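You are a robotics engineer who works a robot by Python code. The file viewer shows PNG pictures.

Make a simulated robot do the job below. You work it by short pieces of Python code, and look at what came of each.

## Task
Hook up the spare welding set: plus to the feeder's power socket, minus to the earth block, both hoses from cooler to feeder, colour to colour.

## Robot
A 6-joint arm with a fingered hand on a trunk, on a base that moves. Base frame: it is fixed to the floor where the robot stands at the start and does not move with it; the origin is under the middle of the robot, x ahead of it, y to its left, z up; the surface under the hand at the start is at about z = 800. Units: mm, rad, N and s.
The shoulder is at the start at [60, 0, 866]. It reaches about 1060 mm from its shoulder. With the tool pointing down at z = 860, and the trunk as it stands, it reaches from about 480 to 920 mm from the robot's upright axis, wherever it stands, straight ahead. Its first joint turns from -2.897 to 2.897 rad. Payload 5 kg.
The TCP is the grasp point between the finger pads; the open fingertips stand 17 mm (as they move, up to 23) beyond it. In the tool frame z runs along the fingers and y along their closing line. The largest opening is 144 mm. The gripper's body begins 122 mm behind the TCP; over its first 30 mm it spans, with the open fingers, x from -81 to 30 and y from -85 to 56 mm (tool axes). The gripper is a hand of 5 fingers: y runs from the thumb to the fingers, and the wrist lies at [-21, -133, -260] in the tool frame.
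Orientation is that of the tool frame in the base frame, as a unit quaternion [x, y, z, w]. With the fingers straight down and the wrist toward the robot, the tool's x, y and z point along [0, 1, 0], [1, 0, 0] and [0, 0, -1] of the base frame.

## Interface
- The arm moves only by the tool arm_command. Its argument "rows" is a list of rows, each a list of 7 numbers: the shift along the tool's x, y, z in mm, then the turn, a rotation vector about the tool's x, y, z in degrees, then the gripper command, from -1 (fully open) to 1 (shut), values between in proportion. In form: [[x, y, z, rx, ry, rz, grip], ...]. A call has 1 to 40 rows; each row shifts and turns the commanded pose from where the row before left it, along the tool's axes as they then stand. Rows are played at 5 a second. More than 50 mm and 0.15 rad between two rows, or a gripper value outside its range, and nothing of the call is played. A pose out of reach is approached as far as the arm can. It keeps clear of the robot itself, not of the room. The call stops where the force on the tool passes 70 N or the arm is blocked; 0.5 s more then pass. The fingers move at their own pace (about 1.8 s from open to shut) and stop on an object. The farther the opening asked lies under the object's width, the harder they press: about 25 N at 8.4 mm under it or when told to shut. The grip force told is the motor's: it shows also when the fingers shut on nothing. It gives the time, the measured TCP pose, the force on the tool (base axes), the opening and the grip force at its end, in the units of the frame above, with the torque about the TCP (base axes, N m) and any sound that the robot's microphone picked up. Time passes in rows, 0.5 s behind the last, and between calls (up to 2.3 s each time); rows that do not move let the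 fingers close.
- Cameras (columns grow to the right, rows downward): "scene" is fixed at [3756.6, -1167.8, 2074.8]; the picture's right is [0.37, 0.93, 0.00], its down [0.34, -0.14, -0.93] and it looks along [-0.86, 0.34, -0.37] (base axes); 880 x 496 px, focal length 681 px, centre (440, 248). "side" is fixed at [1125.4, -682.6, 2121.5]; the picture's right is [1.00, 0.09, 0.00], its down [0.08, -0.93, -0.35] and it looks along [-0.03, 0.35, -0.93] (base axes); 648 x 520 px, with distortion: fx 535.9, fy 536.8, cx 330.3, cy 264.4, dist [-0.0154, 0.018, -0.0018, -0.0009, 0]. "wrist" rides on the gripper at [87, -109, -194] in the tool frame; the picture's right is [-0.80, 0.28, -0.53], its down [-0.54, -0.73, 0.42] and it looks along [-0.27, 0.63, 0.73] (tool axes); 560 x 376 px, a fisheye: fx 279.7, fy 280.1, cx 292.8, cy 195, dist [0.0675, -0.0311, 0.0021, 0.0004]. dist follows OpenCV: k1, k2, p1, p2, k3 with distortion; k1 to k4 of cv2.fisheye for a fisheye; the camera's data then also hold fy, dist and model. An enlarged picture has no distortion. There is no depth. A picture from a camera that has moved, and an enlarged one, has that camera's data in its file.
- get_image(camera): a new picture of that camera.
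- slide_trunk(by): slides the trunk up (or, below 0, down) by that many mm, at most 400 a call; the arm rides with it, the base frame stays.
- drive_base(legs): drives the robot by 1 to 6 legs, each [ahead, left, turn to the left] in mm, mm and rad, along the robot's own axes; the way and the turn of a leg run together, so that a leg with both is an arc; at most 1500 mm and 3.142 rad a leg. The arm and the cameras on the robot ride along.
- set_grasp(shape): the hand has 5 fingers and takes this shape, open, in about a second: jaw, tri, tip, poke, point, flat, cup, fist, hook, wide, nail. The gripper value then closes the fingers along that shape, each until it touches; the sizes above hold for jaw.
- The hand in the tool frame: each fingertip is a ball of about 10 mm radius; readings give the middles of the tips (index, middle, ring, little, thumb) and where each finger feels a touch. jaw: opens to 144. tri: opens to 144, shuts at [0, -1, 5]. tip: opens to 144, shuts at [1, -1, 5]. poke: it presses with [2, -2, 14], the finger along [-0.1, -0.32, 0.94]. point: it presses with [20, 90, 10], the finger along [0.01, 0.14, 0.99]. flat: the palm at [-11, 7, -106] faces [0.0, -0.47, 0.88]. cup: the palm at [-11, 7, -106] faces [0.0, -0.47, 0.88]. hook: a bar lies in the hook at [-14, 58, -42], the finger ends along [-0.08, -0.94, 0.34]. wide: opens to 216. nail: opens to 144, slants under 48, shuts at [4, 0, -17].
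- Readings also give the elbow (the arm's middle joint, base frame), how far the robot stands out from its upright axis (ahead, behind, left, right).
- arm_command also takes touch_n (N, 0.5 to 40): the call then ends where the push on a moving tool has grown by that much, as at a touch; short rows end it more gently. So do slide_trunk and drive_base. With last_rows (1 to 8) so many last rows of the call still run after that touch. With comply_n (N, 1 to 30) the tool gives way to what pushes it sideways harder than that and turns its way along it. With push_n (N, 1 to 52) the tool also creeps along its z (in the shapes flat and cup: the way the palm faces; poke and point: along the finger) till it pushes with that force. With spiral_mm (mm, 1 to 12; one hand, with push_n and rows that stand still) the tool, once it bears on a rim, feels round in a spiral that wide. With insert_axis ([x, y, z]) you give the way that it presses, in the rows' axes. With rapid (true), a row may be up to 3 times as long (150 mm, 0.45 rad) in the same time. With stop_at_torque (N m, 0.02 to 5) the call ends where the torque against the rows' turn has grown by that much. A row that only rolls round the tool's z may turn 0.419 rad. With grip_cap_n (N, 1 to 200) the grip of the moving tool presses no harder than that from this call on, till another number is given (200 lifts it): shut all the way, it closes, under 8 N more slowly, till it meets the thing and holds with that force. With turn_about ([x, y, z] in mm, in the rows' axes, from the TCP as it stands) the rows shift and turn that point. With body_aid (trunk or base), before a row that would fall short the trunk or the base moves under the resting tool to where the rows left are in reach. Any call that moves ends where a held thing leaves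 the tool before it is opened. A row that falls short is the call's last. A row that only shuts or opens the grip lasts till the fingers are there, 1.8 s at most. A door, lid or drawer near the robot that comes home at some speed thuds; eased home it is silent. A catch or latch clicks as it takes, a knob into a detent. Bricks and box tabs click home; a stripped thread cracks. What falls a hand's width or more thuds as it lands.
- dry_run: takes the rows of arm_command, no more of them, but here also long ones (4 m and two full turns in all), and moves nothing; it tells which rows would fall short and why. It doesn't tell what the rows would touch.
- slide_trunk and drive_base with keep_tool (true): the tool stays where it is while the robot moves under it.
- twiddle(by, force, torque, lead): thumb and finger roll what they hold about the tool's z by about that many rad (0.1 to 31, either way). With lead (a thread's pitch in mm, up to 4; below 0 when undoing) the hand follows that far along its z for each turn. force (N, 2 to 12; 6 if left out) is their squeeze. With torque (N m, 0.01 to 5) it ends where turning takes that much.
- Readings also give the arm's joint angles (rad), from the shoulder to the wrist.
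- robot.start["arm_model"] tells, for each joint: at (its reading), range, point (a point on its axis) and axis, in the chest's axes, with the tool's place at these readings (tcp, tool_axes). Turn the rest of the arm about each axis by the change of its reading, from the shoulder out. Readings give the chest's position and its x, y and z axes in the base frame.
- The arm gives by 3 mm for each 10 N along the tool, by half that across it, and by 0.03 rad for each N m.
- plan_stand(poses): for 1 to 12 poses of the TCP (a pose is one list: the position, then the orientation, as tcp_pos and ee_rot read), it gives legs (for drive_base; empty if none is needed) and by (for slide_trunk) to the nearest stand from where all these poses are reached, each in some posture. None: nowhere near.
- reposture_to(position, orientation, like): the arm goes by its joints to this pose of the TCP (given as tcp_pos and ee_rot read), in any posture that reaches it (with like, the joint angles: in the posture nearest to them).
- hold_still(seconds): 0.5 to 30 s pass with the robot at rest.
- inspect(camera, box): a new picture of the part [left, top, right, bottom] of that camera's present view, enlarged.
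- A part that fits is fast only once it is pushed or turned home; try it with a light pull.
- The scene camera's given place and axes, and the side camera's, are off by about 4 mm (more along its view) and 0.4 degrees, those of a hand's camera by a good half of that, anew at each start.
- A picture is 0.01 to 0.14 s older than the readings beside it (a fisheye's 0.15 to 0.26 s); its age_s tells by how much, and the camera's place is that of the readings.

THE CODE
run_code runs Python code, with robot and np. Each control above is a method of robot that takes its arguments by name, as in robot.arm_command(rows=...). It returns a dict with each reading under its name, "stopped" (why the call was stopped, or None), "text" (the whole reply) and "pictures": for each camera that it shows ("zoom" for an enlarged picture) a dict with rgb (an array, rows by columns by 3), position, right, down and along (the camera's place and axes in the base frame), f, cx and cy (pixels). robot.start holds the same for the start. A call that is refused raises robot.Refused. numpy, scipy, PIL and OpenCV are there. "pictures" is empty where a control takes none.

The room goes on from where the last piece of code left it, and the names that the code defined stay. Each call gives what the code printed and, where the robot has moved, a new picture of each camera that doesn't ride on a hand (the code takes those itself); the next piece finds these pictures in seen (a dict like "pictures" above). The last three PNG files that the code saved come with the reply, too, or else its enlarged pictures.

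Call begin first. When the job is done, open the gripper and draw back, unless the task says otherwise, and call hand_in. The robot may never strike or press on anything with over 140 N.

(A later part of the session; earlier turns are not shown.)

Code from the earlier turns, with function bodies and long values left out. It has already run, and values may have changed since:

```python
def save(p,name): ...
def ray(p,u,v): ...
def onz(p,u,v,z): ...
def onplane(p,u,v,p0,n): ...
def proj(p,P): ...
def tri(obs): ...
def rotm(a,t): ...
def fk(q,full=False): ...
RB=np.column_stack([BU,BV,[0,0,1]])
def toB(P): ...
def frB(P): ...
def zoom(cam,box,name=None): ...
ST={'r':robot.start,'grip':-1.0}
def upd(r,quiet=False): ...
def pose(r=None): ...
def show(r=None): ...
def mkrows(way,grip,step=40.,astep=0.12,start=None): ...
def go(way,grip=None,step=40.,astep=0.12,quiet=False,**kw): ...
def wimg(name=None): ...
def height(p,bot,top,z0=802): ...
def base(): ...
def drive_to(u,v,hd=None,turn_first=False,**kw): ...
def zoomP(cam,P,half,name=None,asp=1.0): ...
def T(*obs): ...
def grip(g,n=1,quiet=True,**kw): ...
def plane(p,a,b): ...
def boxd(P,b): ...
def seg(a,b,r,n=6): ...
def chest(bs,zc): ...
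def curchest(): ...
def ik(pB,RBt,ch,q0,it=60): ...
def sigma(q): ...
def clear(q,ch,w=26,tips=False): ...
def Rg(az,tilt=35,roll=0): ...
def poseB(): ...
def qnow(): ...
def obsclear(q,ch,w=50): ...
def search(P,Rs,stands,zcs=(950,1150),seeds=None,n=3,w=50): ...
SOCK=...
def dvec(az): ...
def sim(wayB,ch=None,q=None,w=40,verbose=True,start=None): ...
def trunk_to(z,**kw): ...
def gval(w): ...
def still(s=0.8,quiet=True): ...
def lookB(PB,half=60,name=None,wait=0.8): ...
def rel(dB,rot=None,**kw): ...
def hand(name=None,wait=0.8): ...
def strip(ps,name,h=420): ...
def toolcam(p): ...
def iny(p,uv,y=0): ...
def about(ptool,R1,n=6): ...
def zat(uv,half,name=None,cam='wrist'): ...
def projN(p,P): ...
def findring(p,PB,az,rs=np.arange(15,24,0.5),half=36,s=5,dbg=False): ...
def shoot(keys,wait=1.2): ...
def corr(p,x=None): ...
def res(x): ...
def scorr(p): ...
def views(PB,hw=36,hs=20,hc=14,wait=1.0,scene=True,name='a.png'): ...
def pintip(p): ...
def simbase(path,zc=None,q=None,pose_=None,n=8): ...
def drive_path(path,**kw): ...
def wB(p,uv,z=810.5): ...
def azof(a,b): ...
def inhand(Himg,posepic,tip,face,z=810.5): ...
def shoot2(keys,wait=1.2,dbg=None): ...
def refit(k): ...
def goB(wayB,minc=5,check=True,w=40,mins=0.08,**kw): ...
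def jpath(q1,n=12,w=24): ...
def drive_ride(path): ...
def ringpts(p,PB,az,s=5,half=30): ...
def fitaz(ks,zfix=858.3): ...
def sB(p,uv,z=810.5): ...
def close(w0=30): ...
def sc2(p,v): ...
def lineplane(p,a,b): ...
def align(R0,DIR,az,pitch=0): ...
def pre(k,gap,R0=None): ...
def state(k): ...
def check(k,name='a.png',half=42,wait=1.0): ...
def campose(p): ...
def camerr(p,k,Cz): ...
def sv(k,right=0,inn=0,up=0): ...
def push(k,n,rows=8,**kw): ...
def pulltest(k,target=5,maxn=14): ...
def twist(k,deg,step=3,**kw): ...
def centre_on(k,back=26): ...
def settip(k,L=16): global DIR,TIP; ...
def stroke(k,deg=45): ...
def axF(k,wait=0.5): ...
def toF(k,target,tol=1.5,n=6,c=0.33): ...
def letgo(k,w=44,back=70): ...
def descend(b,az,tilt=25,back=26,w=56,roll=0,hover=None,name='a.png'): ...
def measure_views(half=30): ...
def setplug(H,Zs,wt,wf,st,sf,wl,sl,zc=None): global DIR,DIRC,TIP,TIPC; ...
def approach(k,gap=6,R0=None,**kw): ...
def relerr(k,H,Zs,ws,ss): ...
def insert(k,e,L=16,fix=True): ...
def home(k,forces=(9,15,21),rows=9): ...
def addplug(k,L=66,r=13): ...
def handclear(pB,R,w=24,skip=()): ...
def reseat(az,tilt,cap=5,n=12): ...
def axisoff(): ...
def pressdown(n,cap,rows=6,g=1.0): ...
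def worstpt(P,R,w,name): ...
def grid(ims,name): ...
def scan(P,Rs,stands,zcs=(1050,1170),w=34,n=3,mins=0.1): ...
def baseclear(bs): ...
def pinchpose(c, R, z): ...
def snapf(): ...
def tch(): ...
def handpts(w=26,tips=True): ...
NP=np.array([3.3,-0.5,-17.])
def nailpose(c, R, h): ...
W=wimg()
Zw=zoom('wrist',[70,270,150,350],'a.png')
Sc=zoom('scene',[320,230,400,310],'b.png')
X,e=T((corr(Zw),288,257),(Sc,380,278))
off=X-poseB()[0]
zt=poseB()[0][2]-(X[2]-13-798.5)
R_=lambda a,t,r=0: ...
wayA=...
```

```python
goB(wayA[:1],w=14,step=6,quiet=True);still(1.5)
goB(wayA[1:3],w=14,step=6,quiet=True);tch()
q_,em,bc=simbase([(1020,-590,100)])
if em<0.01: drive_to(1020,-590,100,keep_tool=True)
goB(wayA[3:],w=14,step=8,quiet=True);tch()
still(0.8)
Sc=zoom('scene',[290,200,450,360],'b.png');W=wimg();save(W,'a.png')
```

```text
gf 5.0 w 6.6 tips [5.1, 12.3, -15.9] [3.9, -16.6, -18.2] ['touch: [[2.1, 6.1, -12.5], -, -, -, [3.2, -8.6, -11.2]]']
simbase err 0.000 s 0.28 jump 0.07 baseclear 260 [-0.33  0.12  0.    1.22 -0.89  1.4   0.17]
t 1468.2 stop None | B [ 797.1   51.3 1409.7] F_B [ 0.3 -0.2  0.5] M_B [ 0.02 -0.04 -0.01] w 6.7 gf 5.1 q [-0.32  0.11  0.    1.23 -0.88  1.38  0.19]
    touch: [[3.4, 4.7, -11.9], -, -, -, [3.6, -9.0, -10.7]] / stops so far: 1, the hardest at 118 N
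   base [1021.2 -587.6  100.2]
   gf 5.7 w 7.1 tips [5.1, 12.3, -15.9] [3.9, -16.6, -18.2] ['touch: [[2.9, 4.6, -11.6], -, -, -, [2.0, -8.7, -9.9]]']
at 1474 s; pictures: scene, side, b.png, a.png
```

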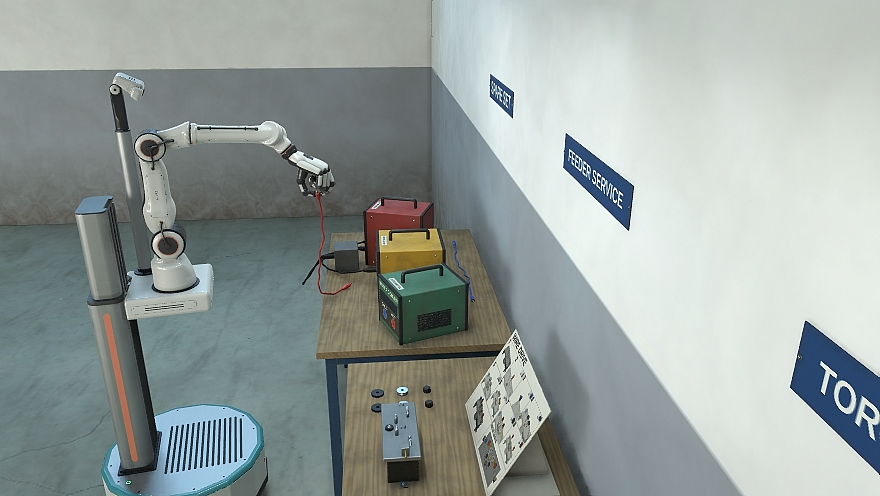

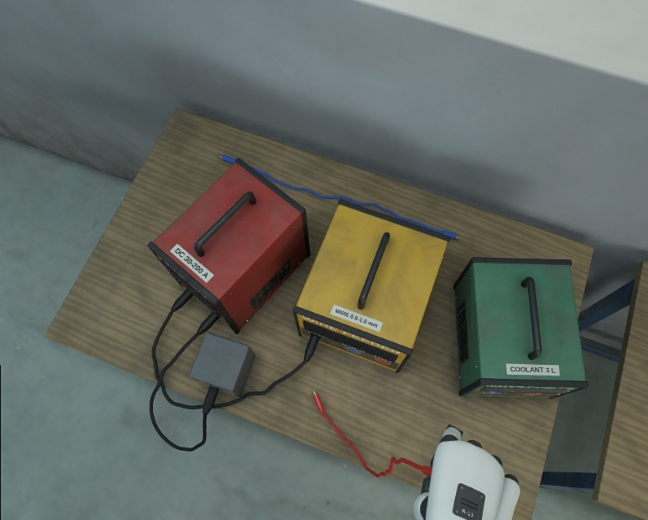

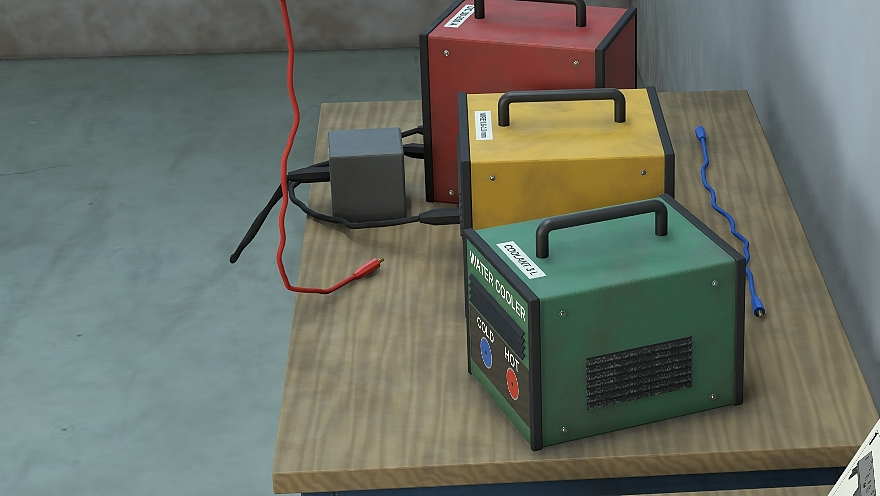

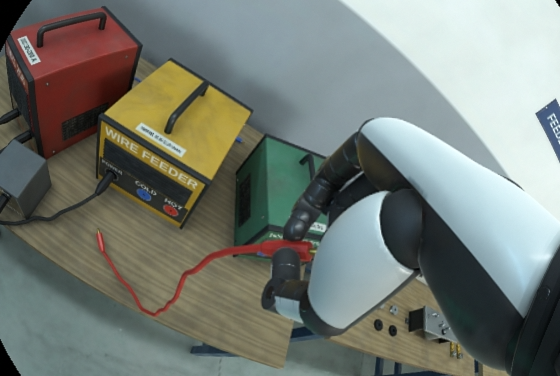

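```python
goB([([1020,60,1200],Rg(180,8,0)),([1120,70,1080],Rg(188,18,0))],w=14,step=10,astep=0.05);tch()
fin=[([1190,85,960],Rg(210,22,0)),([1195,125,870],Rg(235,22,0)),([1190,160,800],Rg(248,22,0))]
for bs in [(1021,-587,100),(1250,-560,110),(1350,-520,120),(1450,-450,130)]:
    for zc in (860,1000):
        print(bs,zc,end=' ');ch=chest(bs,zc);q,e=ik(*poseB(),ch,qnow(),80);sim(fin,ch=ch,q=q,w=14)
still(0.5)
Sc=zoom('scene',[290,200,450,360],'b.png')
```

```text
sim: err 0.000 smin 0.29 jump 0.14 [(170, 'grn'), (340, 'grn')] [ 0.62  0.35  0.    1.74  0.59  0.94 -1.25]
t 1481.3 stop None | B [1120.8   70.6 1081.4] F_B [ 0.3 -0.5 -0.8] M_B [ 0.01 -0.06  0.  ] w 5.9 gf 4.7 q [ 0.62  0.34  0.    1.75  0.6   0.92 -1.25]
    touch: [[0.4, 4.8, -9.3], -, -, -, [0.5, -9.5, -10.0]] / joints allow a turn about the tool's z of: [2.618, -1.396] / stops so far: 1, the hardest at 118 N
   gf 4.7 w 5.9 tips [4.8, 11.3, -14.4] [4.1, -17.8, -16.7] ['touch: [[0.4, 4.8, -9.3], -, -, -, [0.5, -9.5, -10.0]]']
(1021, -587, 100) 860 sim: err 0.234 smin 0.03 jump 0.38 [(5, 'bench'), (115, 'table2')] [ 0.61  1.3   0.    0.11 -0.26  2.52 -2.21]
(1021, -587, 100) 1000 sim: err 0.185 smin 0.00 jump 0.41 [(15, 'bench'), (109, 'grn')] [ 0.61  1.45  0.    0.15 -0.18  2.32 -2.21]
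(1250, -560, 110) 860 sim: err 0.000 smin 0.13 jump 0.18 [(18, 'bench'), (86, 'grn')] [ 0.52  1.02  0.    0.59 -0.01  2.11 -1.92]
(1250, -560, 110) 1000 sim: err 0.000 smin 0.20 jump 0.20 [(18, 'bench'), (86, 'grn')] [ 0.52  1.1   0.    0.8   0.15  1.8  -1.94]
(1350, -520, 120) 860 sim: err 0.000 smin 0.25 jump 0.17 [(18, 'bench'), (86, 'grn')] [ 0.58  0.79  0.    1.    0.16  1.81 -1.79]
(1350, -520, 120) 1000 sim: err 0.000 smin 0.28 jump 0.23 [(18, 'bench'), (86, 'grn')] [ 0.58  0.92  0.    1.13  0.3   1.56 -1.86]
(1450, -450, 130) 860 sim: err 0.000 smin 0.33 jump 0.19 [(18, 'bench'), (86, 'grn')] [ 0.61  0.58  0.    1.34  0.31  1.56 -1.67]
(1450, -450, 130) 1000 sim: err 0.000 smin 0.26 jump 0.27 [(18, 'bench'), (86, 'grn')] [ 0.61  0.74  0.    1.44  0.47  1.33 -1.79]
at 1482 s; pictures: scene, side, b.png
```

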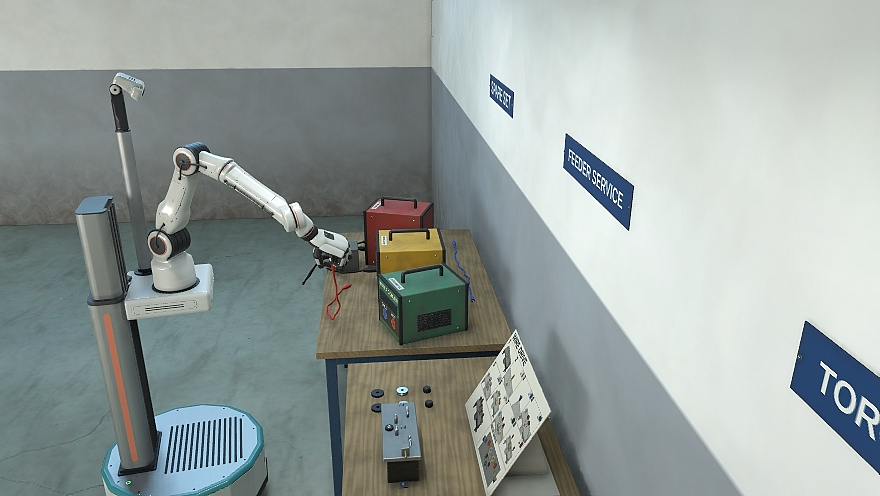

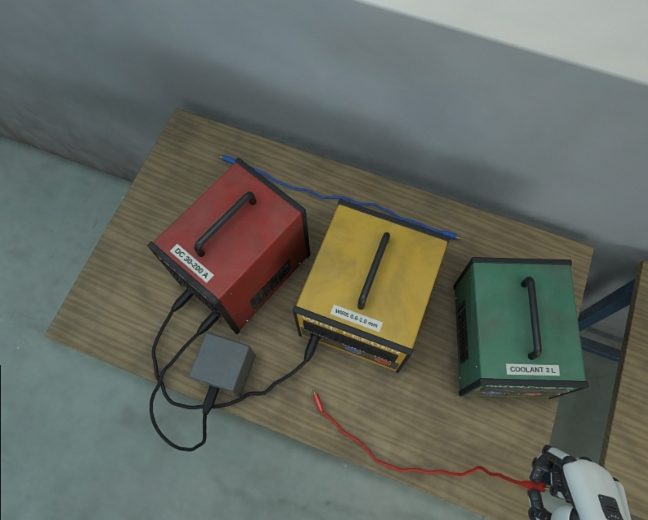

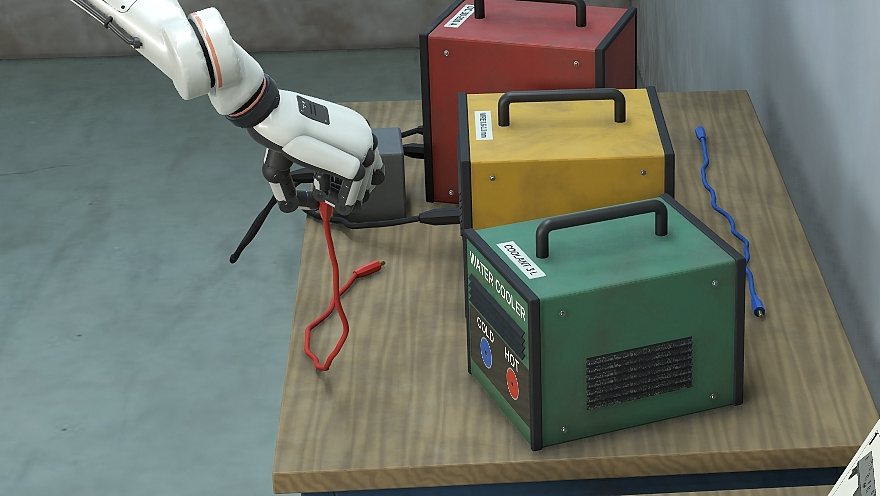

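```python
goB([([1180,80,950],Rg(200,22,0))],w=14,step=10,astep=0.05);tch()
q_,em,bc=simbase([(1350,-520,120)])
if em<0.01: drive_to(1350,-520,120,keep_tool=True)
tch()
trunk_to(980,keep_tool=True)
goB([([1190,115,880],Rg(228,22,0)),([1188,150,840],Rg(248,22,0))],w=14,step=8,astep=0.05);tch()
H=hand('a.png')
Zs=zoom('side',[440,380,640,520],'b.png');Sc=zoom('scene',[300,290,420,370],'c.png')
```

```text
sim: err 0.000 smin 0.33 jump 0.10 [(123, 'grn'), (255, 'parts2')] [ 0.73  0.75  0.    1.48  0.61  1.14 -1.65]
t 1485.3 stop None | B [1179.4   81.1  950.2] F_B [ 0.  -0.1 -0.2] M_B [-0.01  0.01 -0.03] w 6.5 gf 4.3 q [ 0.73  0.75  0.    1.48  0.61  1.15 -1.65]
    touch: [[0.5, 6.1, -10.4], -, -, -, [-0.2, -9.2, -9.0]] / joints allow a turn about the tool's z of: [2.793, -1.222] / stops so far: 1, the hardest at 118 N
   gf 4.3 w 6.5 tips [3.8, 12.7, -14.8] [3.6, -16.4, -17.6] ['touch: [[0.5, 6.1, -10.4], -, -, -, [-0.2, -9.2, -9.0]]']
simbase err 0.000 s 0.22 jump 0.11 baseclear 228 [ 0.56  0.42  0.    2.05  1.19  0.64 -1.58]
t 1495.5 stop None | B [1177.6   79.5  951.3] F_B [ 0.3  0.3 -0.4] M_B [-0.02 -0.01 -0.01] w 6.8 gf 4.3 q [ 0.55  0.41  0.    2.05  1.17  0.63 -1.56]
    touch: [[-0.3, 5.9, -10.5], -, -, -, [0.5, -8.7, -8.8]] / stops so far: 1, the hardest at 118 N
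   base [1350.4 -520.5  119.9]
   gf 4.3 w 6.8 tips [5.0, 13.2, -14.6] [4.2, -17.5, -18.0] ['touch: [[-0.3, 5.9, -10.5], -, -, -, [0.5, -8.7, -8.8]]']
t 1498.8 stop None | B [1178.    79.3  952.7] F_B [-0.9 -0.6  0.2] M_B [-0.   -0.03 -0.05] w 6.7 gf 4.5 q [ 0.55  0.12  0.    1.9   0.58  0.89 -0.99]
    touch: [[-0.4, 5.6, -10.0], -, -, -, [0.0, -9.2, -8.7]] / stops so far: 1, the hardest at 118 N
   chest 981.1
sim: err 0.000 smin 0.29 jump 0.14 [(32, 'grn'), (91, 'grn')] [ 0.57  0.82  0.    1.14  0.26  1.64 -1.83]
t 1502.9 stop None | B [1187.6  150.7  837.6] F_B [0. 0. 0.] M_B [-0.01  0.01 -0.05] w 6.5 gf 5.0 q [ 0.57  0.82  0.    1.15  0.26  1.62 -1.82]
    touch: [[-0.2, 5.8, -8.1], -, -, -, [-0.1, -9.1, -8.6]] / joints allow a turn about the tool's z of: [2.793, -0.524] / stops so far: 1, the hardest at 118 N
   gf 5.0 w 6.5 tips [4.6, 11.8, -15.4] [3.8, -17.2, -18.1] ['touch: [[-0.2, 5.8, -8.1], -, -, -, [-0.1, -9.1, -8.6]]']
at 1504 s; pictures: scene, side, a.png, b.png, c.png
```

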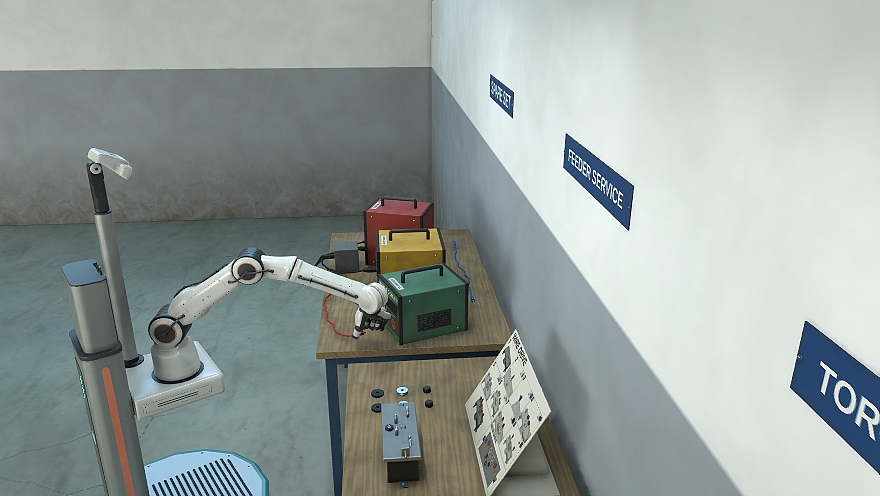

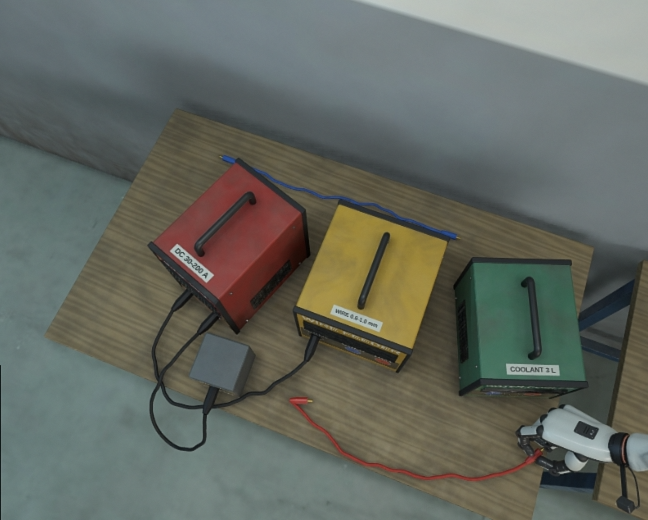

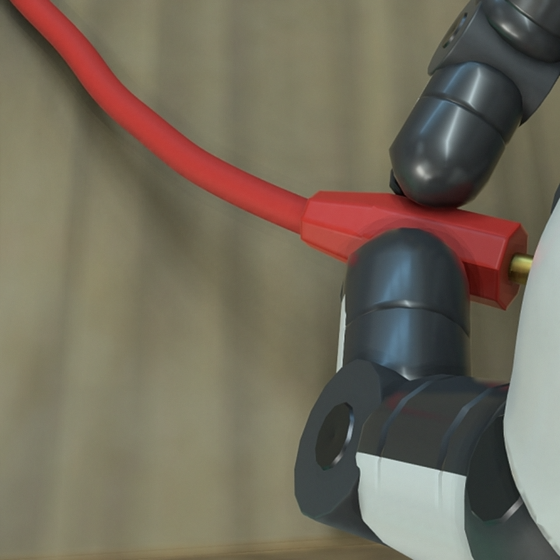

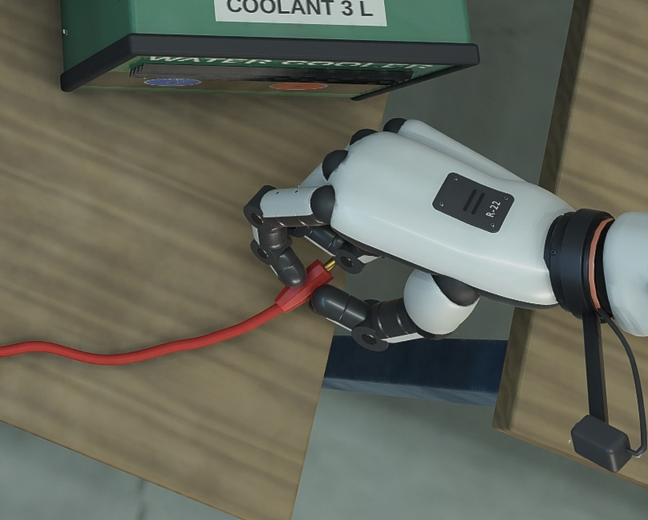

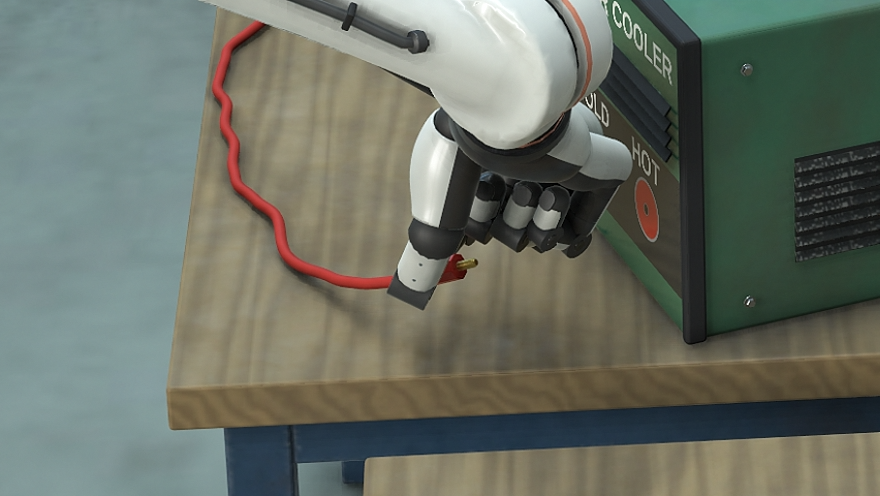

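```python
stands=[(u,v,h) for u in (700,850,1000) for v in (-560,-460) for h in (75,)]
for azp in (20,35,50,65):
    R=Rg(azp,25,0);P=nailpose((1180,145),R,12)
    scan(P,{azp:R},stands,zcs=(860,1000),n=2,w=28)
```

```text
20 8 [(-31, 'grn'), (55, 'grnH'), (129, 'yel')]
      ([(-31, 'grn'), (-39, 'grn')], (700, -460, 75), 860, [0.18, 0.83, 0.0, 0.95, -1.36, 1.94, 1.93], 0.2)
      ([(-31, 'grn'), (-39, 'grn')], (700, -460, 75), 1000, [0.18, 0.97, 0.0, 1.07, -1.25, 1.69, 2.22], 0.24)
35 11 [(6, 'grn'), (66, 'grnH'), (118, 'yel')]
      ([(6, 'grn'), (-2, 'grn')], (700, -560, 75), 1000, [0.13, 1.15, 0.0, 0.73, -1.28, 1.66, 1.99], 0.16)
      ([(6, 'grn'), (-2, 'grn')], (700, -460, 75), 860, [0.19, 0.67, 0.0, 1.23, -1.26, 1.59, 1.98], 0.28)
50 12 [(25, 'grn'), (78, 'grnH'), (123, 'table2')]
      ([(11, 'bench'), (45, 'grn')], (700, -560, 75), 860, [0.16, 0.83, 0.0, 0.96, -1.22, 1.49, 1.78], 0.22)
      ([(11, 'bench'), (45, 'grn')], (700, -560, 75), 1000, [0.16, 0.96, 0.0, 1.08, -1.22, 1.28, 2.06], 0.25)
65 12 [(42, 'grn'), (99, 'grnH'), (108, 'table2')]
      ([(11, 'bench'), (92, 'grn')], (700, -560, 75), 860, [0.2, 0.69, 0.0, 1.19, -1.11, 1.15, 1.75], 0.27)
      ([(11, 'bench'), (92, 'grn')], (700, -560, 75), 1000, [0.2, 0.84, 0.0, 1.29, -1.2, 0.96, 2.05], 0.27)
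at 1504 s; pictures: none, as the robot has not moved
```

```python
R1=Rg(260,15,0)
goB([(nailpose((1178,165),R1,28),R1)],w=14,step=5,astep=0.05,touch_n=4);tch()
goB([(nailpose((1178,165),R1,8),R1)],step=1.5,touch_n=2.5,check=False);tch()
grip(gval(30),3,grip_cap_n=200)
rel([0,0,30],step=6,quiet=True);rel([0,-10,90],step=20,quiet=True)
still(0.8)
Zs=zoom('side',[260,330,600,520],'a.png')
```

```text
sim: err 0.000 smin 0.26 jump 0.07 [(16, 'grn'), (60, 'grn')] [ 0.52  0.9   0.    1.05  0.2   1.65 -2.01]
t 1505.5 stop None | B [1176.5  164.1  810.4] F_B [-0.5  0.2 -0.4] M_B [ 0.01  0.01 -0.05] w 6.6 gf 4.9 q [ 0.52  0.9   0.    1.05  0.19  1.65 -2.01]
    touch: [[1.4, 5.2, -9.0], -, -, -, [-1.3, -9.0, -6.6]] / joints allow a turn about the tool's z of: [3.142, -0.524] / stops so far: 1, the hardest at 118 N
   gf 4.9 w 6.6 tips [4.7, 11.8, -15.3] [4.0, -17.0, -16.9] ['touch: [[1.4, 5.2, -9.0], -, -, -, [-1.3, -9.0, -6.6]]']
t 1507.7 stop stopped in row 9: the force on the tool changed by as much as was asked; the commanded pose now lies on the row's line, as far along as the tool got | B [1176.6  165.3  800.2] F_B [ 0.3 -0.3  1. ] M_B [-0.03  0.    0.  ] w 6.6 gf 7.2 q [ 0.53  0.91  0.    1.06  0.21  1.64 -2.02]
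    touch: [[3.8, 4.7, -11.5], -, -, -, [-1.3, -9.4, -6.2]] / joints allow a turn about the tool's z of: [3.142, -0.524] / stops so far: 1, the hardest at 118 N / stopped in row 9: the force on the tool changed by as much as was asked; the commanded pose now lies on the row's line, as far along as the tool got
   gf 7.2 w 6.6 tips [4.7, 11.8, -15.3] [3.6, -16.4, -16.9] ['touch: [[3.8, 4.7, -11.5], -, -, -, [-1.3, -9.4, -6.2]]']
at 1513 s; pictures: scene, side, a.png
```

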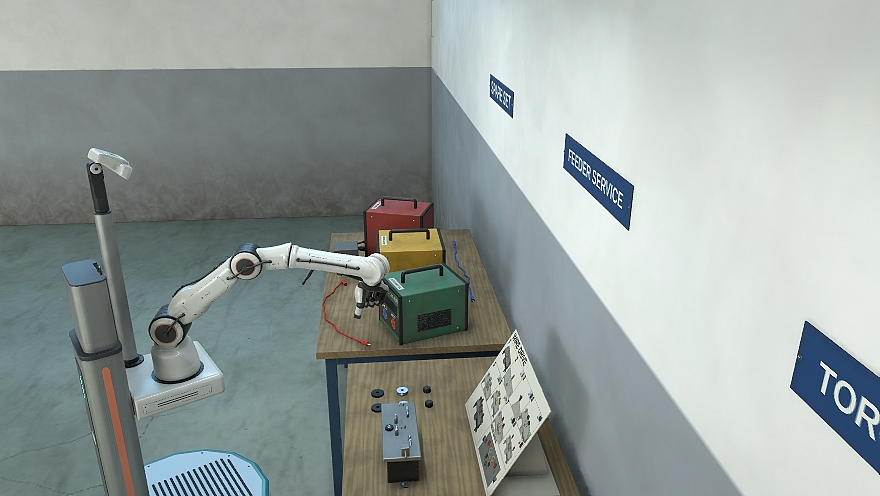

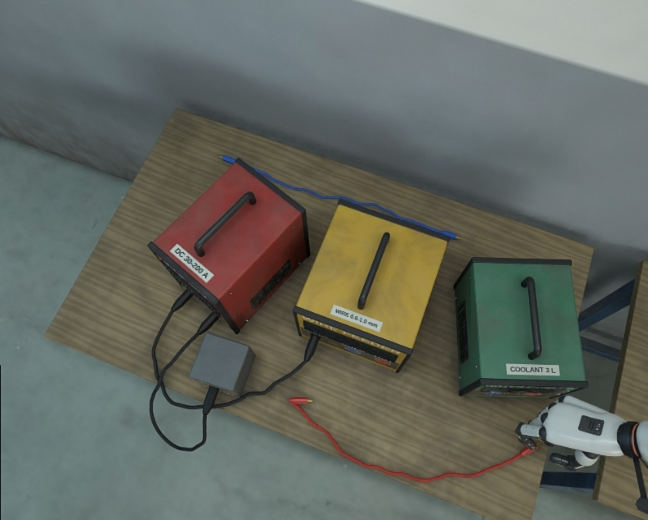

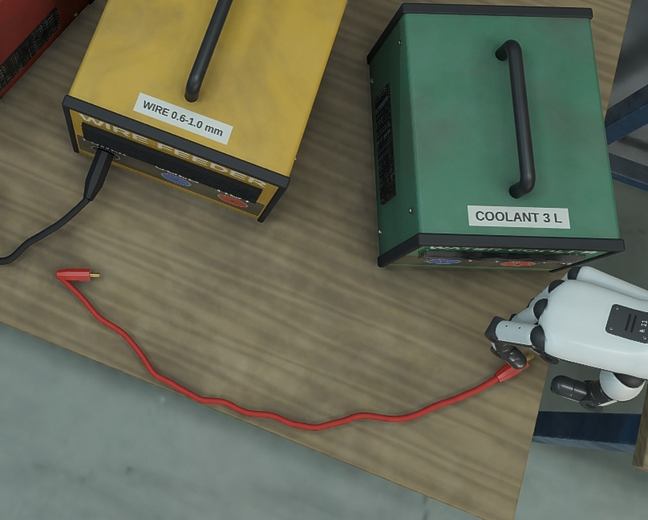

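```python
goB([([1200,110,1060],Rg(235,15)),([1200,70,1100],Rg(180,15)),([1200,60,1100],Rg(130,15))],w=30,step=30,astep=0.1)
still(0.5)
Zs=zoom('side',[480,410,580,490],'a.png')
drive_ride([(1100,-580,100),(760,-550,78)])
print(poseB()[0],azof(poseB()[1][:,0],np.zeros(3)))
Zs=zoom('side',[490,420,570,484],'b.png')
```

```text
sim: err 0.000 smin 0.27 jump 0.19 [(34, 'grn'), (129, 'grn')] [ 0.1  -0.11  0.    1.76 -0.99  1.34  1.16]
t 1519.3 stop None | B [1201.6   60.5 1102.9] F_B [0.4 0.1 0.6] M_B [ 0.    0.02 -0.03] w 29.8 gf 0.0 q [ 0.11 -0.11  0.    1.75 -0.99  1.34  1.15]
    joints allow a turn about the tool's z of: [1.396, -0.873] / stops so far: 1, the hardest at 118 N
t 1522.6 stop None | B [1158.8   17.  1102.5] F_B [-0.1 -0.8  0. ] M_B [0.04 0.   0.  ] w 29.8 gf 0.0 q [ 0.11 -0.1   0.    1.74 -0.98  1.35  1.14]
    stops so far: 1, the hardest at 118 N
   base [1100.2 -585.1   99.9]
t 1525.9 stop None | B [1043.4  -13.6 1102.4] F_B [-0.1 -0.3  0.7] M_B [-0.01 -0.01 -0.03] w 29.8 gf 0.1 q [ 0.12 -0.1   0.    1.74 -0.98  1.35  1.14]
    stops so far: 1, the hardest at 118 N
   base [ 760.4 -548.2   77.8]
[1043.386  -13.62  1102.4  ] 87.97776559597419
at 1526 s; pictures: scene, side, a.png, b.png
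```

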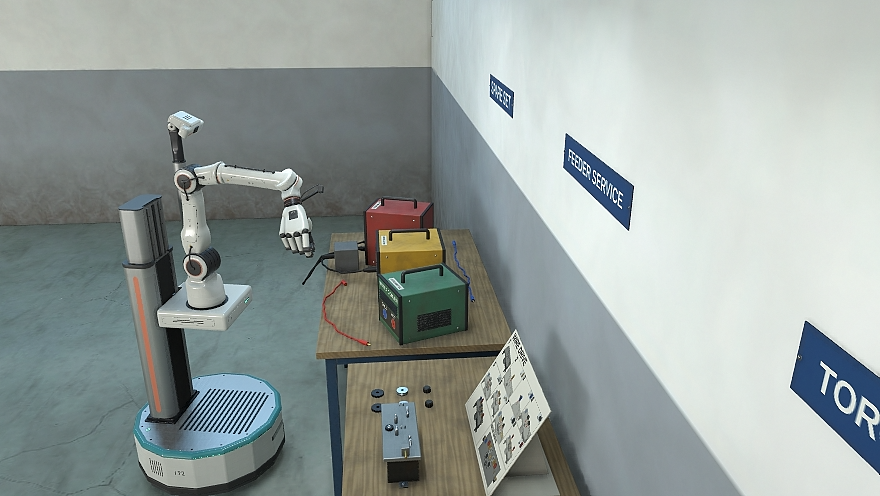

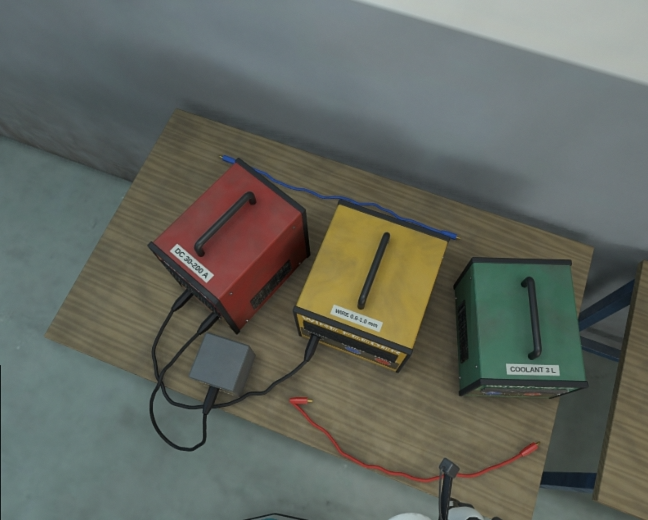

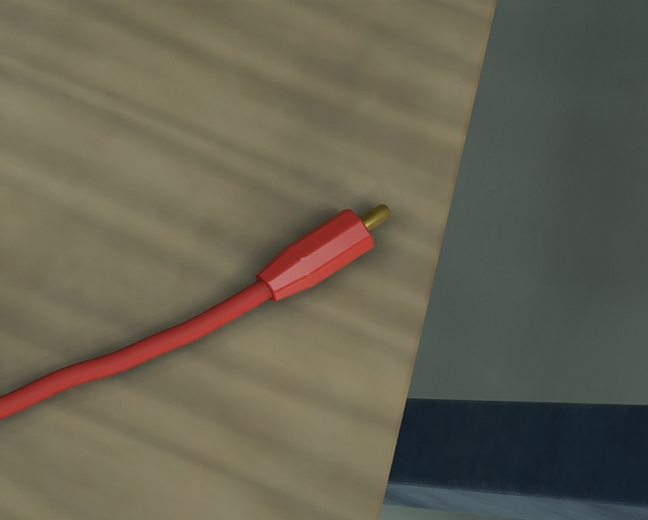

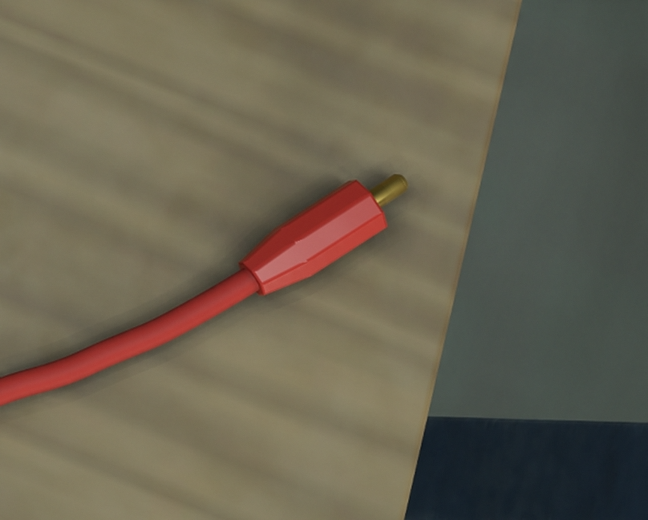

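```python
tl=sB(Zs,(252,277),807);fc=sB(Zs,(371,203),807);tp=sB(Zs,(403,180),807);print(tl,fc,tp,azof(tp,tl))
a=azof(tp,tl);c=fc-dvec(a)*18
R1=Rg(a,18,0.5)
trunk_to(900)
goB([([1130,80,1000],Rg(70,18)),(nailpose(c+dvec(a+90)*18,R1,70),R1)],w=30,step=20,astep=0.08)
p=lookB(c,55,'a.png')
```

```text
[1173.568  150.069  807.   ] [1200.933  181.936  807.   ] [1208.15   191.402  807.   ] 50.08106852051559
t 1527.5 stop None | B [1043.5  -14.4 1021. ] F_B [-0.5  0.2 -0.9] M_B [ 0.   -0.01  0.01] w 29.8 gf 0.1 q [ 0.12 -0.1   0.    1.74 -0.98  1.34  1.14]
    stops so far: 1, the hardest at 118 N
   chest 899.9
sim: err 0.000 smin 0.15 jump 0.15 [(27, 'grn'), (26, 'grn')] [ 0.13  0.92  0.    0.73 -1.27  1.8   1.53]
t 1532.2 stop None | B [1176.2  184.3  851.8] F_B [-0.5 -0.7  0.2] M_B [-0.01  0.02  0.  ] w 29.8 gf 0.0 q [ 0.12  0.92  0.    0.72 -1.26  1.8   1.52]
    joints allow a turn about the tool's z of: [0.175, -1.571] / stops so far: 1, the hardest at 118 N
at 1533 s; pictures: scene, side, a.png
```

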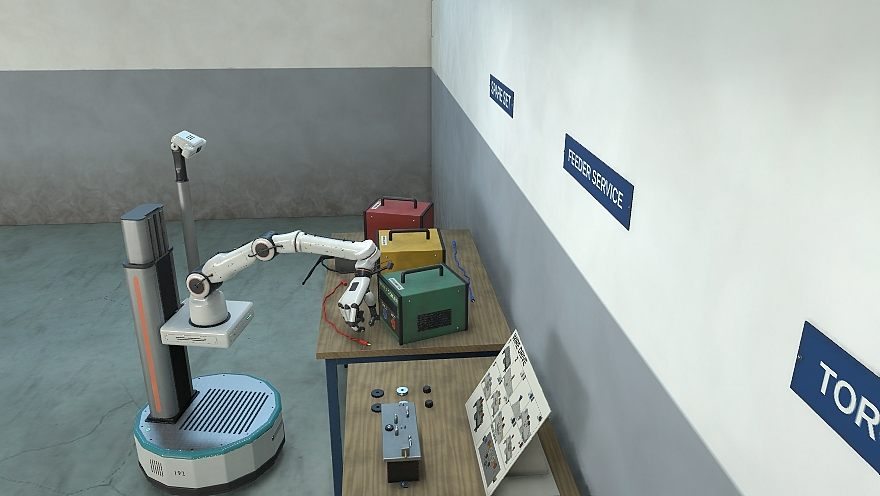

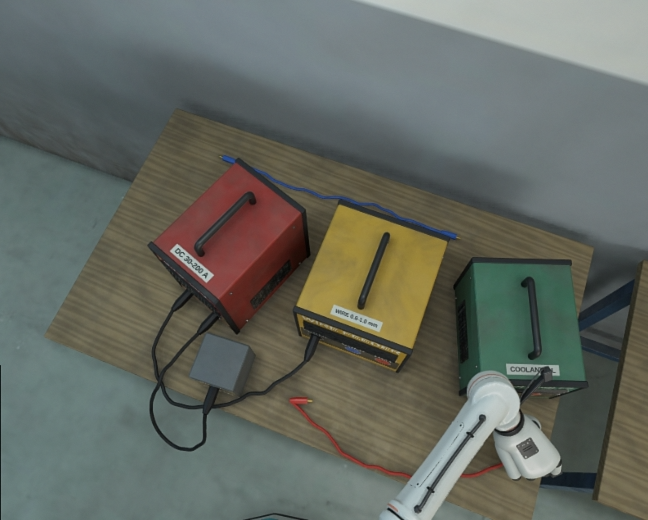

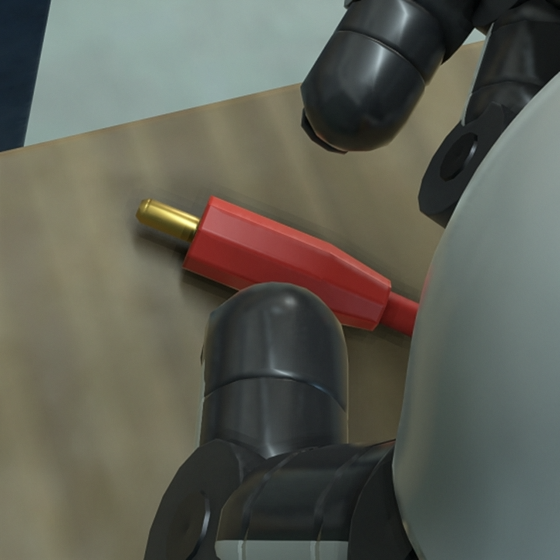

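```python
tp=wB(p,(141,209),807);fc=wB(p,(199,232),807);tl=wB(p,(383,306),807);print(tl,fc,tp,azof(tp,tl),np.linalg.norm(fc-tl),np.linalg.norm(tp-fc))
a=azof(tp,tl);c=fc-dvec(a)*17.5
for t in (16,18,20,22): print(t,handclear(nailpose(c,Rg(a,t,0.5),12),Rg(a,t,0.5),30))
def naildown(c,a,t,name='a.png',minc=3):
    R1=Rg(a,t,0.5)
    goB([(nailpose(c,R1,45),R1),(nailpose(c,R1,24),R1)],w=30,step=4,touch_n=4,minc=minc)
    if ST['r']['stopped']: return lookB(c,45,name)
    goB([(nailpose(c,R1,6),R1)],step=1.5,touch_n=2.5,check=False,quiet=True)
    r=pressdown(5,200,4,g=gval(27));tch()
    pb,Rb=poseB();print('ball height',(pb+Rb@NP)[2]-798.5)
    return lookB(c,45,name)
p=naildown(c,a,20)
```

```text
[1171.88  150.21  807.  ] [1198.222  182.581  807.   ] [1206.393  192.731  807.   ] 50.93458705628489 41.73520447891917 13.030152750466515
16 [(-9, 'grn'), (11, 'bench'), (44, 'grnH')]
18 [(-5, 'grn'), (11, 'bench'), (47, 'grnH')]
20 [(-2, 'grn'), (11, 'bench'), (50, 'grnH')]
22 [(2, 'grn'), (11, 'bench'), (54, 'grnH')]
sim: err 0.000 smin 0.19 jump 0.12 [(-1, 'grn'), (21, 'grn')] [ 0.14  0.85  0.    0.97 -1.2   1.57  1.74]
Traceback (most recent call last):
  File "code183", line 13, in <module>
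    p=naildown(c,a,20)
  File "code183", line 7, in naildown
    goB([(nailpose(c,R1,45),R1),(nailpose(c,R1,24),R1)],w=30,step=4,touch_n=4,minc=minc)
    ~~~^^^^^^^^^^^^^^^^^^^^^^^^^^^^^^^^^^^^^^^^^^^^^^^^^^^^^^^^^^^^^^^^^^^^^^^^^^^^^^^^^
  File "code58", line 5, in goB
    assert s['e']<0.01 and s['c']>=minc and s['jump']<0.7 and s['s']>mins,('unsafe',s)
           ^^^^^^^^^^^^^^^^^^^^^^^^^^^^^^^^^^^^^^^^^^^^^^^^^^^^^^^^^^^^^^
AssertionError: ('unsafe', {'e': 8.808910635790362e-05, 's': np.float64(0.1869300753732669), 'jump': np.float64(0.12002396653585612), 'c': -1, 'q': array([ 0.143,  0.847,  0.   ,  0.969, -1.202,  1.571,  1.742])})
at 1533 s; pictures: none, as the robot has not moved
```

```python
for da in (8,12,15): print(da,handclear(nailpose(c,Rg(a+da,22,0.5),12),Rg(a+da,22,0.5),30))
p=naildown(c,a+12,22)
```

```text
8 [(9, 'grn'), (11, 'bench'), (61, 'grnH')]
12 [(11, 'bench'), (13, 'grn'), (66, 'grnH')]
15 [(11, 'bench'), (17, 'grn'), (70, 'grnH')]
sim: err 0.000 smin 0.21 jump 0.19 [(14, 'grn'), (35, 'grn')] [ 0.17  0.71  0.    1.21 -1.14  1.26  1.79]
t 1536.2 stop None | B [1189.5  170.5  805.4] F_B [-0.2  0.3  0.5] M_B [ 0.01  0.01 -0.01] w 29.8 gf 0.0 q [ 0.17  0.71  0.    1.21 -1.14  1.26  1.78]
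    joints allow a turn about the tool's z of: [0.698, -1.222] / stops so far: 1, the hardest at 118 N
t 1540.0 stop None | B [1188.8  170.9  793.1] F_B [-0.3 -0.1  3.9] M_B [ 0.04  0.04 -0.02] w 24.0 gf 1.1 q [ 0.17  0.72  0.    1.22 -1.14  1.24  1.81]
    mean force: [-0.19, 0.03, 2.92] / touch: [[-2.4, 14.3, -9.9], -, -, -, [-2.2, -20.6, -7.8]] / joints allow a turn about the tool's z of: [0.698, -1.222] / stops so far: 1, the hardest at 118 N
    tips [3.9, 21.0, -17.0] [4.1, -21.4, -18.7]
   gf 1.1 w 24.0 tips [3.9, 21.0, -17.0] [4.1, -21.4, -18.7] ['touch: [[-2.4, 14.3, -9.9], -, -, -, [-2.2, -20.6, -7.8]]']
ball height 11.605169305671097
at 1541 s; pictures: scene, side, a.png
```

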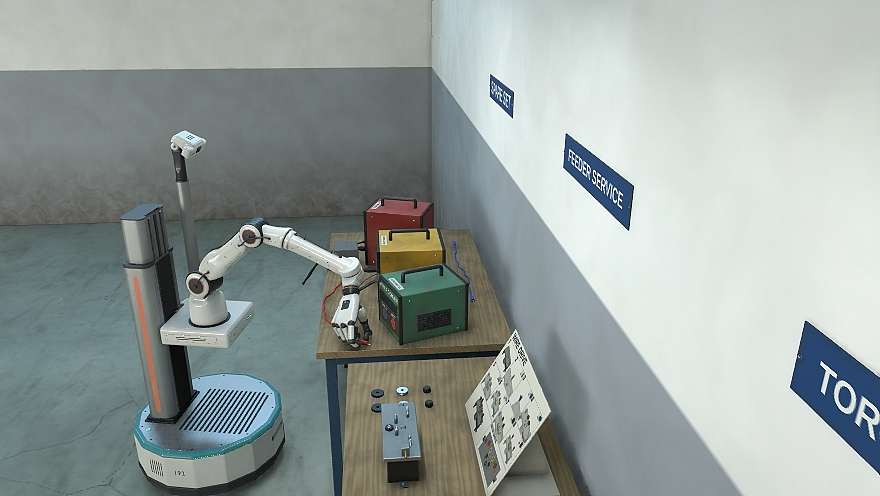

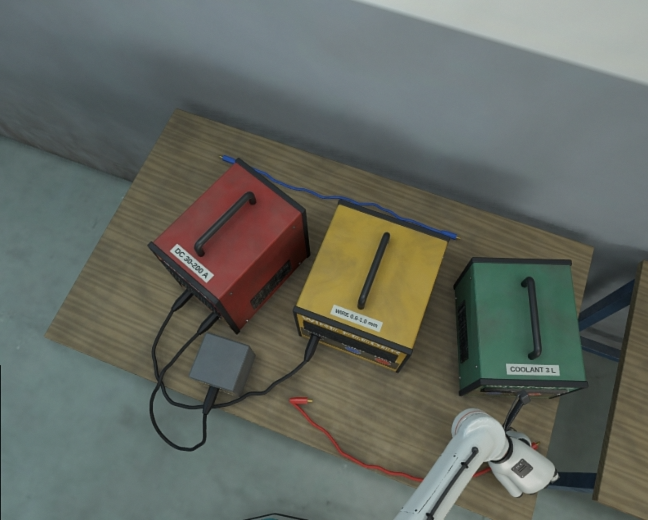

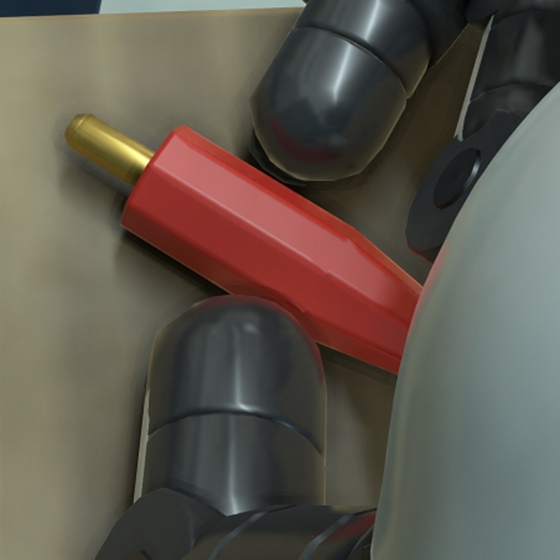

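```python
r=pressdown(3,5,7);tch()
r=pressdown(3,12,3);tch()
r=pressdown(3,20,3);tch()
rel([0,0,16],step=4,quiet=True);tch()
HBN=None
def handN(name=None,wait=0.8,half=45):
    still(wait);pb,Rb=poseB();p=zoomP('wrist',frB(pb+Rb@[14,0,-8]),half,name);p['pose']=(pb,Rb);return p
H=handN('a.png');tch()
```

```text
t 1542.3 stop None | B [1188.5  170.9  793.5] F_B [-0.8  0.6  2.9] M_B [-0.    0.01  0.02] w 14.9 gf 5.1 q [ 0.17  0.72  0.    1.22 -1.14  1.24  1.81]
    mean force: [-0.45, 0.08, 3.2] / touch: [[5.8, 8.4, -16.1], -, -, -, [-0.9, -11.7, -11.9]] / joints allow a turn about the tool's z of: [0.698, -1.222] / stops so far: 1, the hardest at 118 N
    tips [4.3, 16.4, -17.2] [4.1, -17.6, -18.4]
   gf 5.1 w 14.9 tips [4.3, 16.4, -17.2] [4.1, -17.6, -18.4] ['touch: [[5.8, 8.4, -16.1], -, -, -, [-0.9, -11.7, -11.9]]']
t 1543.2 stop None | B [1188.5  170.8  793.3] F_B [-1.2  0.4  2.9] M_B [-0.02  0.03 -0.04] w 12.4 gf 12.3 q [ 0.17  0.72  0.    1.22 -1.14  1.24  1.81]
    mean force: [-0.19, 0.41, 2.64] / touch: [[4.8, 8.0, -16.1], -, -, -, [1.0, -10.5, -16.1]] / joints allow a turn about the tool's z of: [0.698, -1.222] / stops so far: 1, the hardest at 118 N
    tips [4.1, 14.5, -17.2] [2.9, -16.2, -18.3]
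   gf 12.3 w 12.4 tips [4.1, 14.5, -17.2] [2.9, -16.2, -18.3] ['touch: [[4.8, 8.0, -16.1], -, -, -, [1.0, -10.5, -16.1]]']
t 1544.0 stop None | B [1188.6  171.   793.6] F_B [ 0.1 -0.3  3.1] M_B [-0.02  0.05 -0.05] w 10.6 gf 19.9 q [ 0.17  0.72  0.    1.22 -1.14  1.24  1.81]
    mean force: [-0.8, 0.96, 2.99] / touch: [[4.8, 8.3, -16.3], -, -, -, [1.5, -8.6, -16.1]] / joints allow a turn about the tool's z of: [0.698, -1.222] / stops so far: 1, the hardest at 118 N
    tips [5.6, 13.8, -16.5] [2.9, -16.2, -18.3]
   gf 19.9 w 10.6 tips [5.6, 13.8, -16.5] [2.9, -16.2, -18.3] ['touch: [[4.8, 8.3, -16.3], -, -, -, [1.5, -8.6, -16.1]]']
   gf 8.9 w 10.3 tips [4.7, 14.8, -16.3] [4.2, -16.1, -17.6] ['touch: [[4.6, 7.1, -15.9], -, -, -, [2.3, -7.3, -15.6]]']
   gf 8.6 w 10.3 tips [4.7, 14.8, -16.3] [4.2, -16.1, -17.6] ['touch: [[5.2, 7.3, -15.9], -, -, -, [1.5, -8.1, -15.6]]']
at 1547 s; pictures: scene, side, a.png
```

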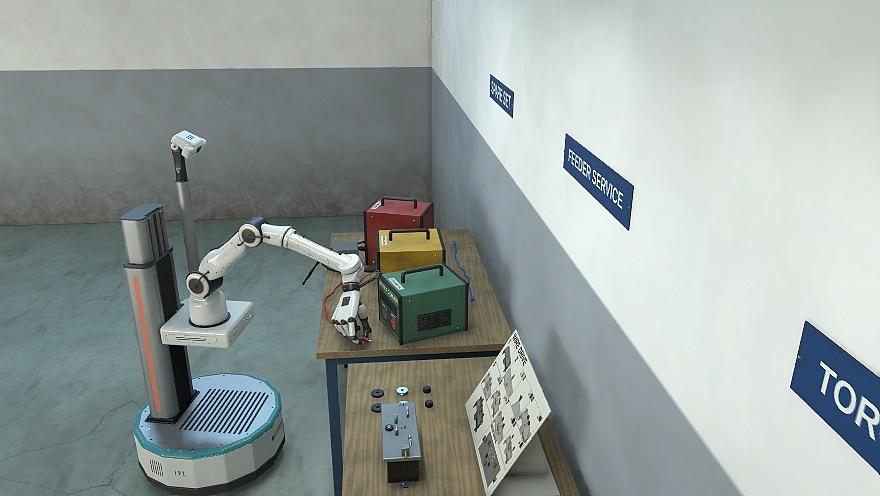

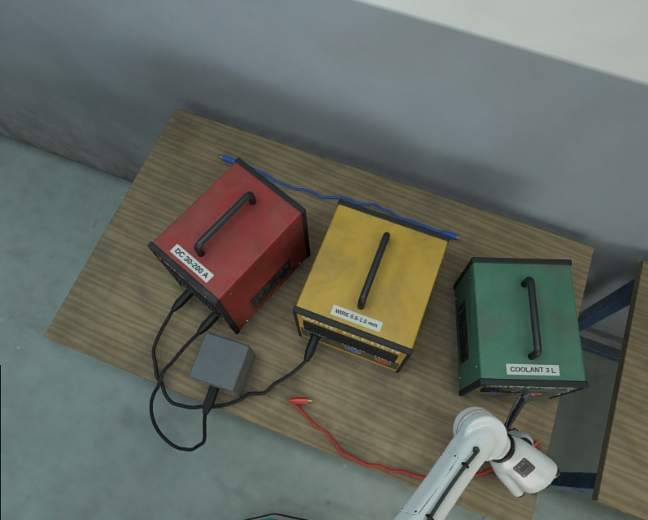

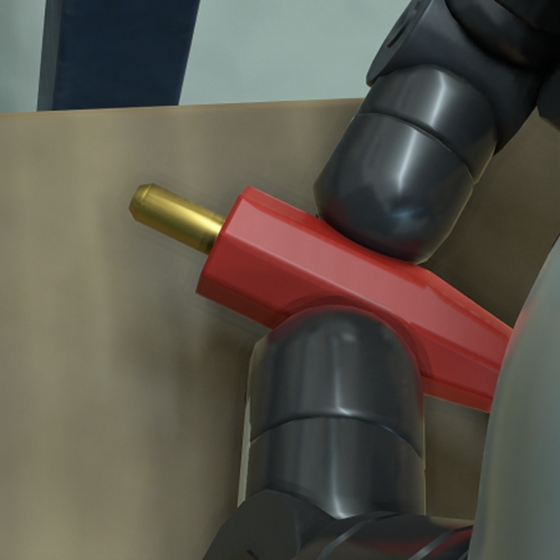

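```python
k='chot';az=SOCK[k][1];S=np.array(SOCK[k][0])
R0=Rg(az+4,22,0)
P1=S-dvec(az)*62-R0@NP+[0,0,3]
way=[(nailpose((1190,185),Rg(75,22),55),Rg(75,22)),(P1,R0)]
sim(way+[(S-dvec(az)*17-R0@NP,R0)],w=14)
goB(way,w=14,step=8,astep=0.05);tch()
def views(k,half=45):
    H=handN('a.png',1.0,half);S=np.array(SOCK[k][0]);pb,Rb=H['pose'];m=(S+pb+Rb@NP)/2
    Sc=zoomP('scene',frB(m),14,'b.png',880/496);Zs=zoomP('side',frB(m),24,'c.png',648/520);return H,Sc,Zs
H,Sc,Zs=views(k,58)
```

```text
sim: err 0.000 smin 0.24 jump 0.19 [(8, 'grn'), (67, 'grn')] [ 0.26  0.71  0.    1.12 -0.46  0.7   0.81]
sim: err 0.000 smin 0.24 jump 0.19 [(16, 'grn'), (67, 'grn')] [ 0.31  0.61  0.    1.28 -0.4   0.62  0.77]
t 1550.8 stop None | B [1165.7  226.1  845.6] F_B [-0.6  0.8 -0.7] M_B [ 0.03  0.03 -0.01] w 8.4 gf 9.1 q [ 0.3   0.61  0.    1.28 -0.41  0.62  0.79]
    touch: [[4.8, 7.3, -12.6], -, -, -, [-0.9, -7.5, -9.6]] / joints allow a turn about the tool's z of: [0.873, -0.175] / stops so far: 1, the hardest at 118 N
   gf 9.1 w 8.4 tips [4.0, 13.9, -16.7] [4.0, -15.0, -17.5] ['touch: [[4.8, 7.3, -12.6], -, -, -, [-0.9, -7.5, -9.6]]']
at 1555 s; pictures: scene, side, a.png, b.png, c.png
```

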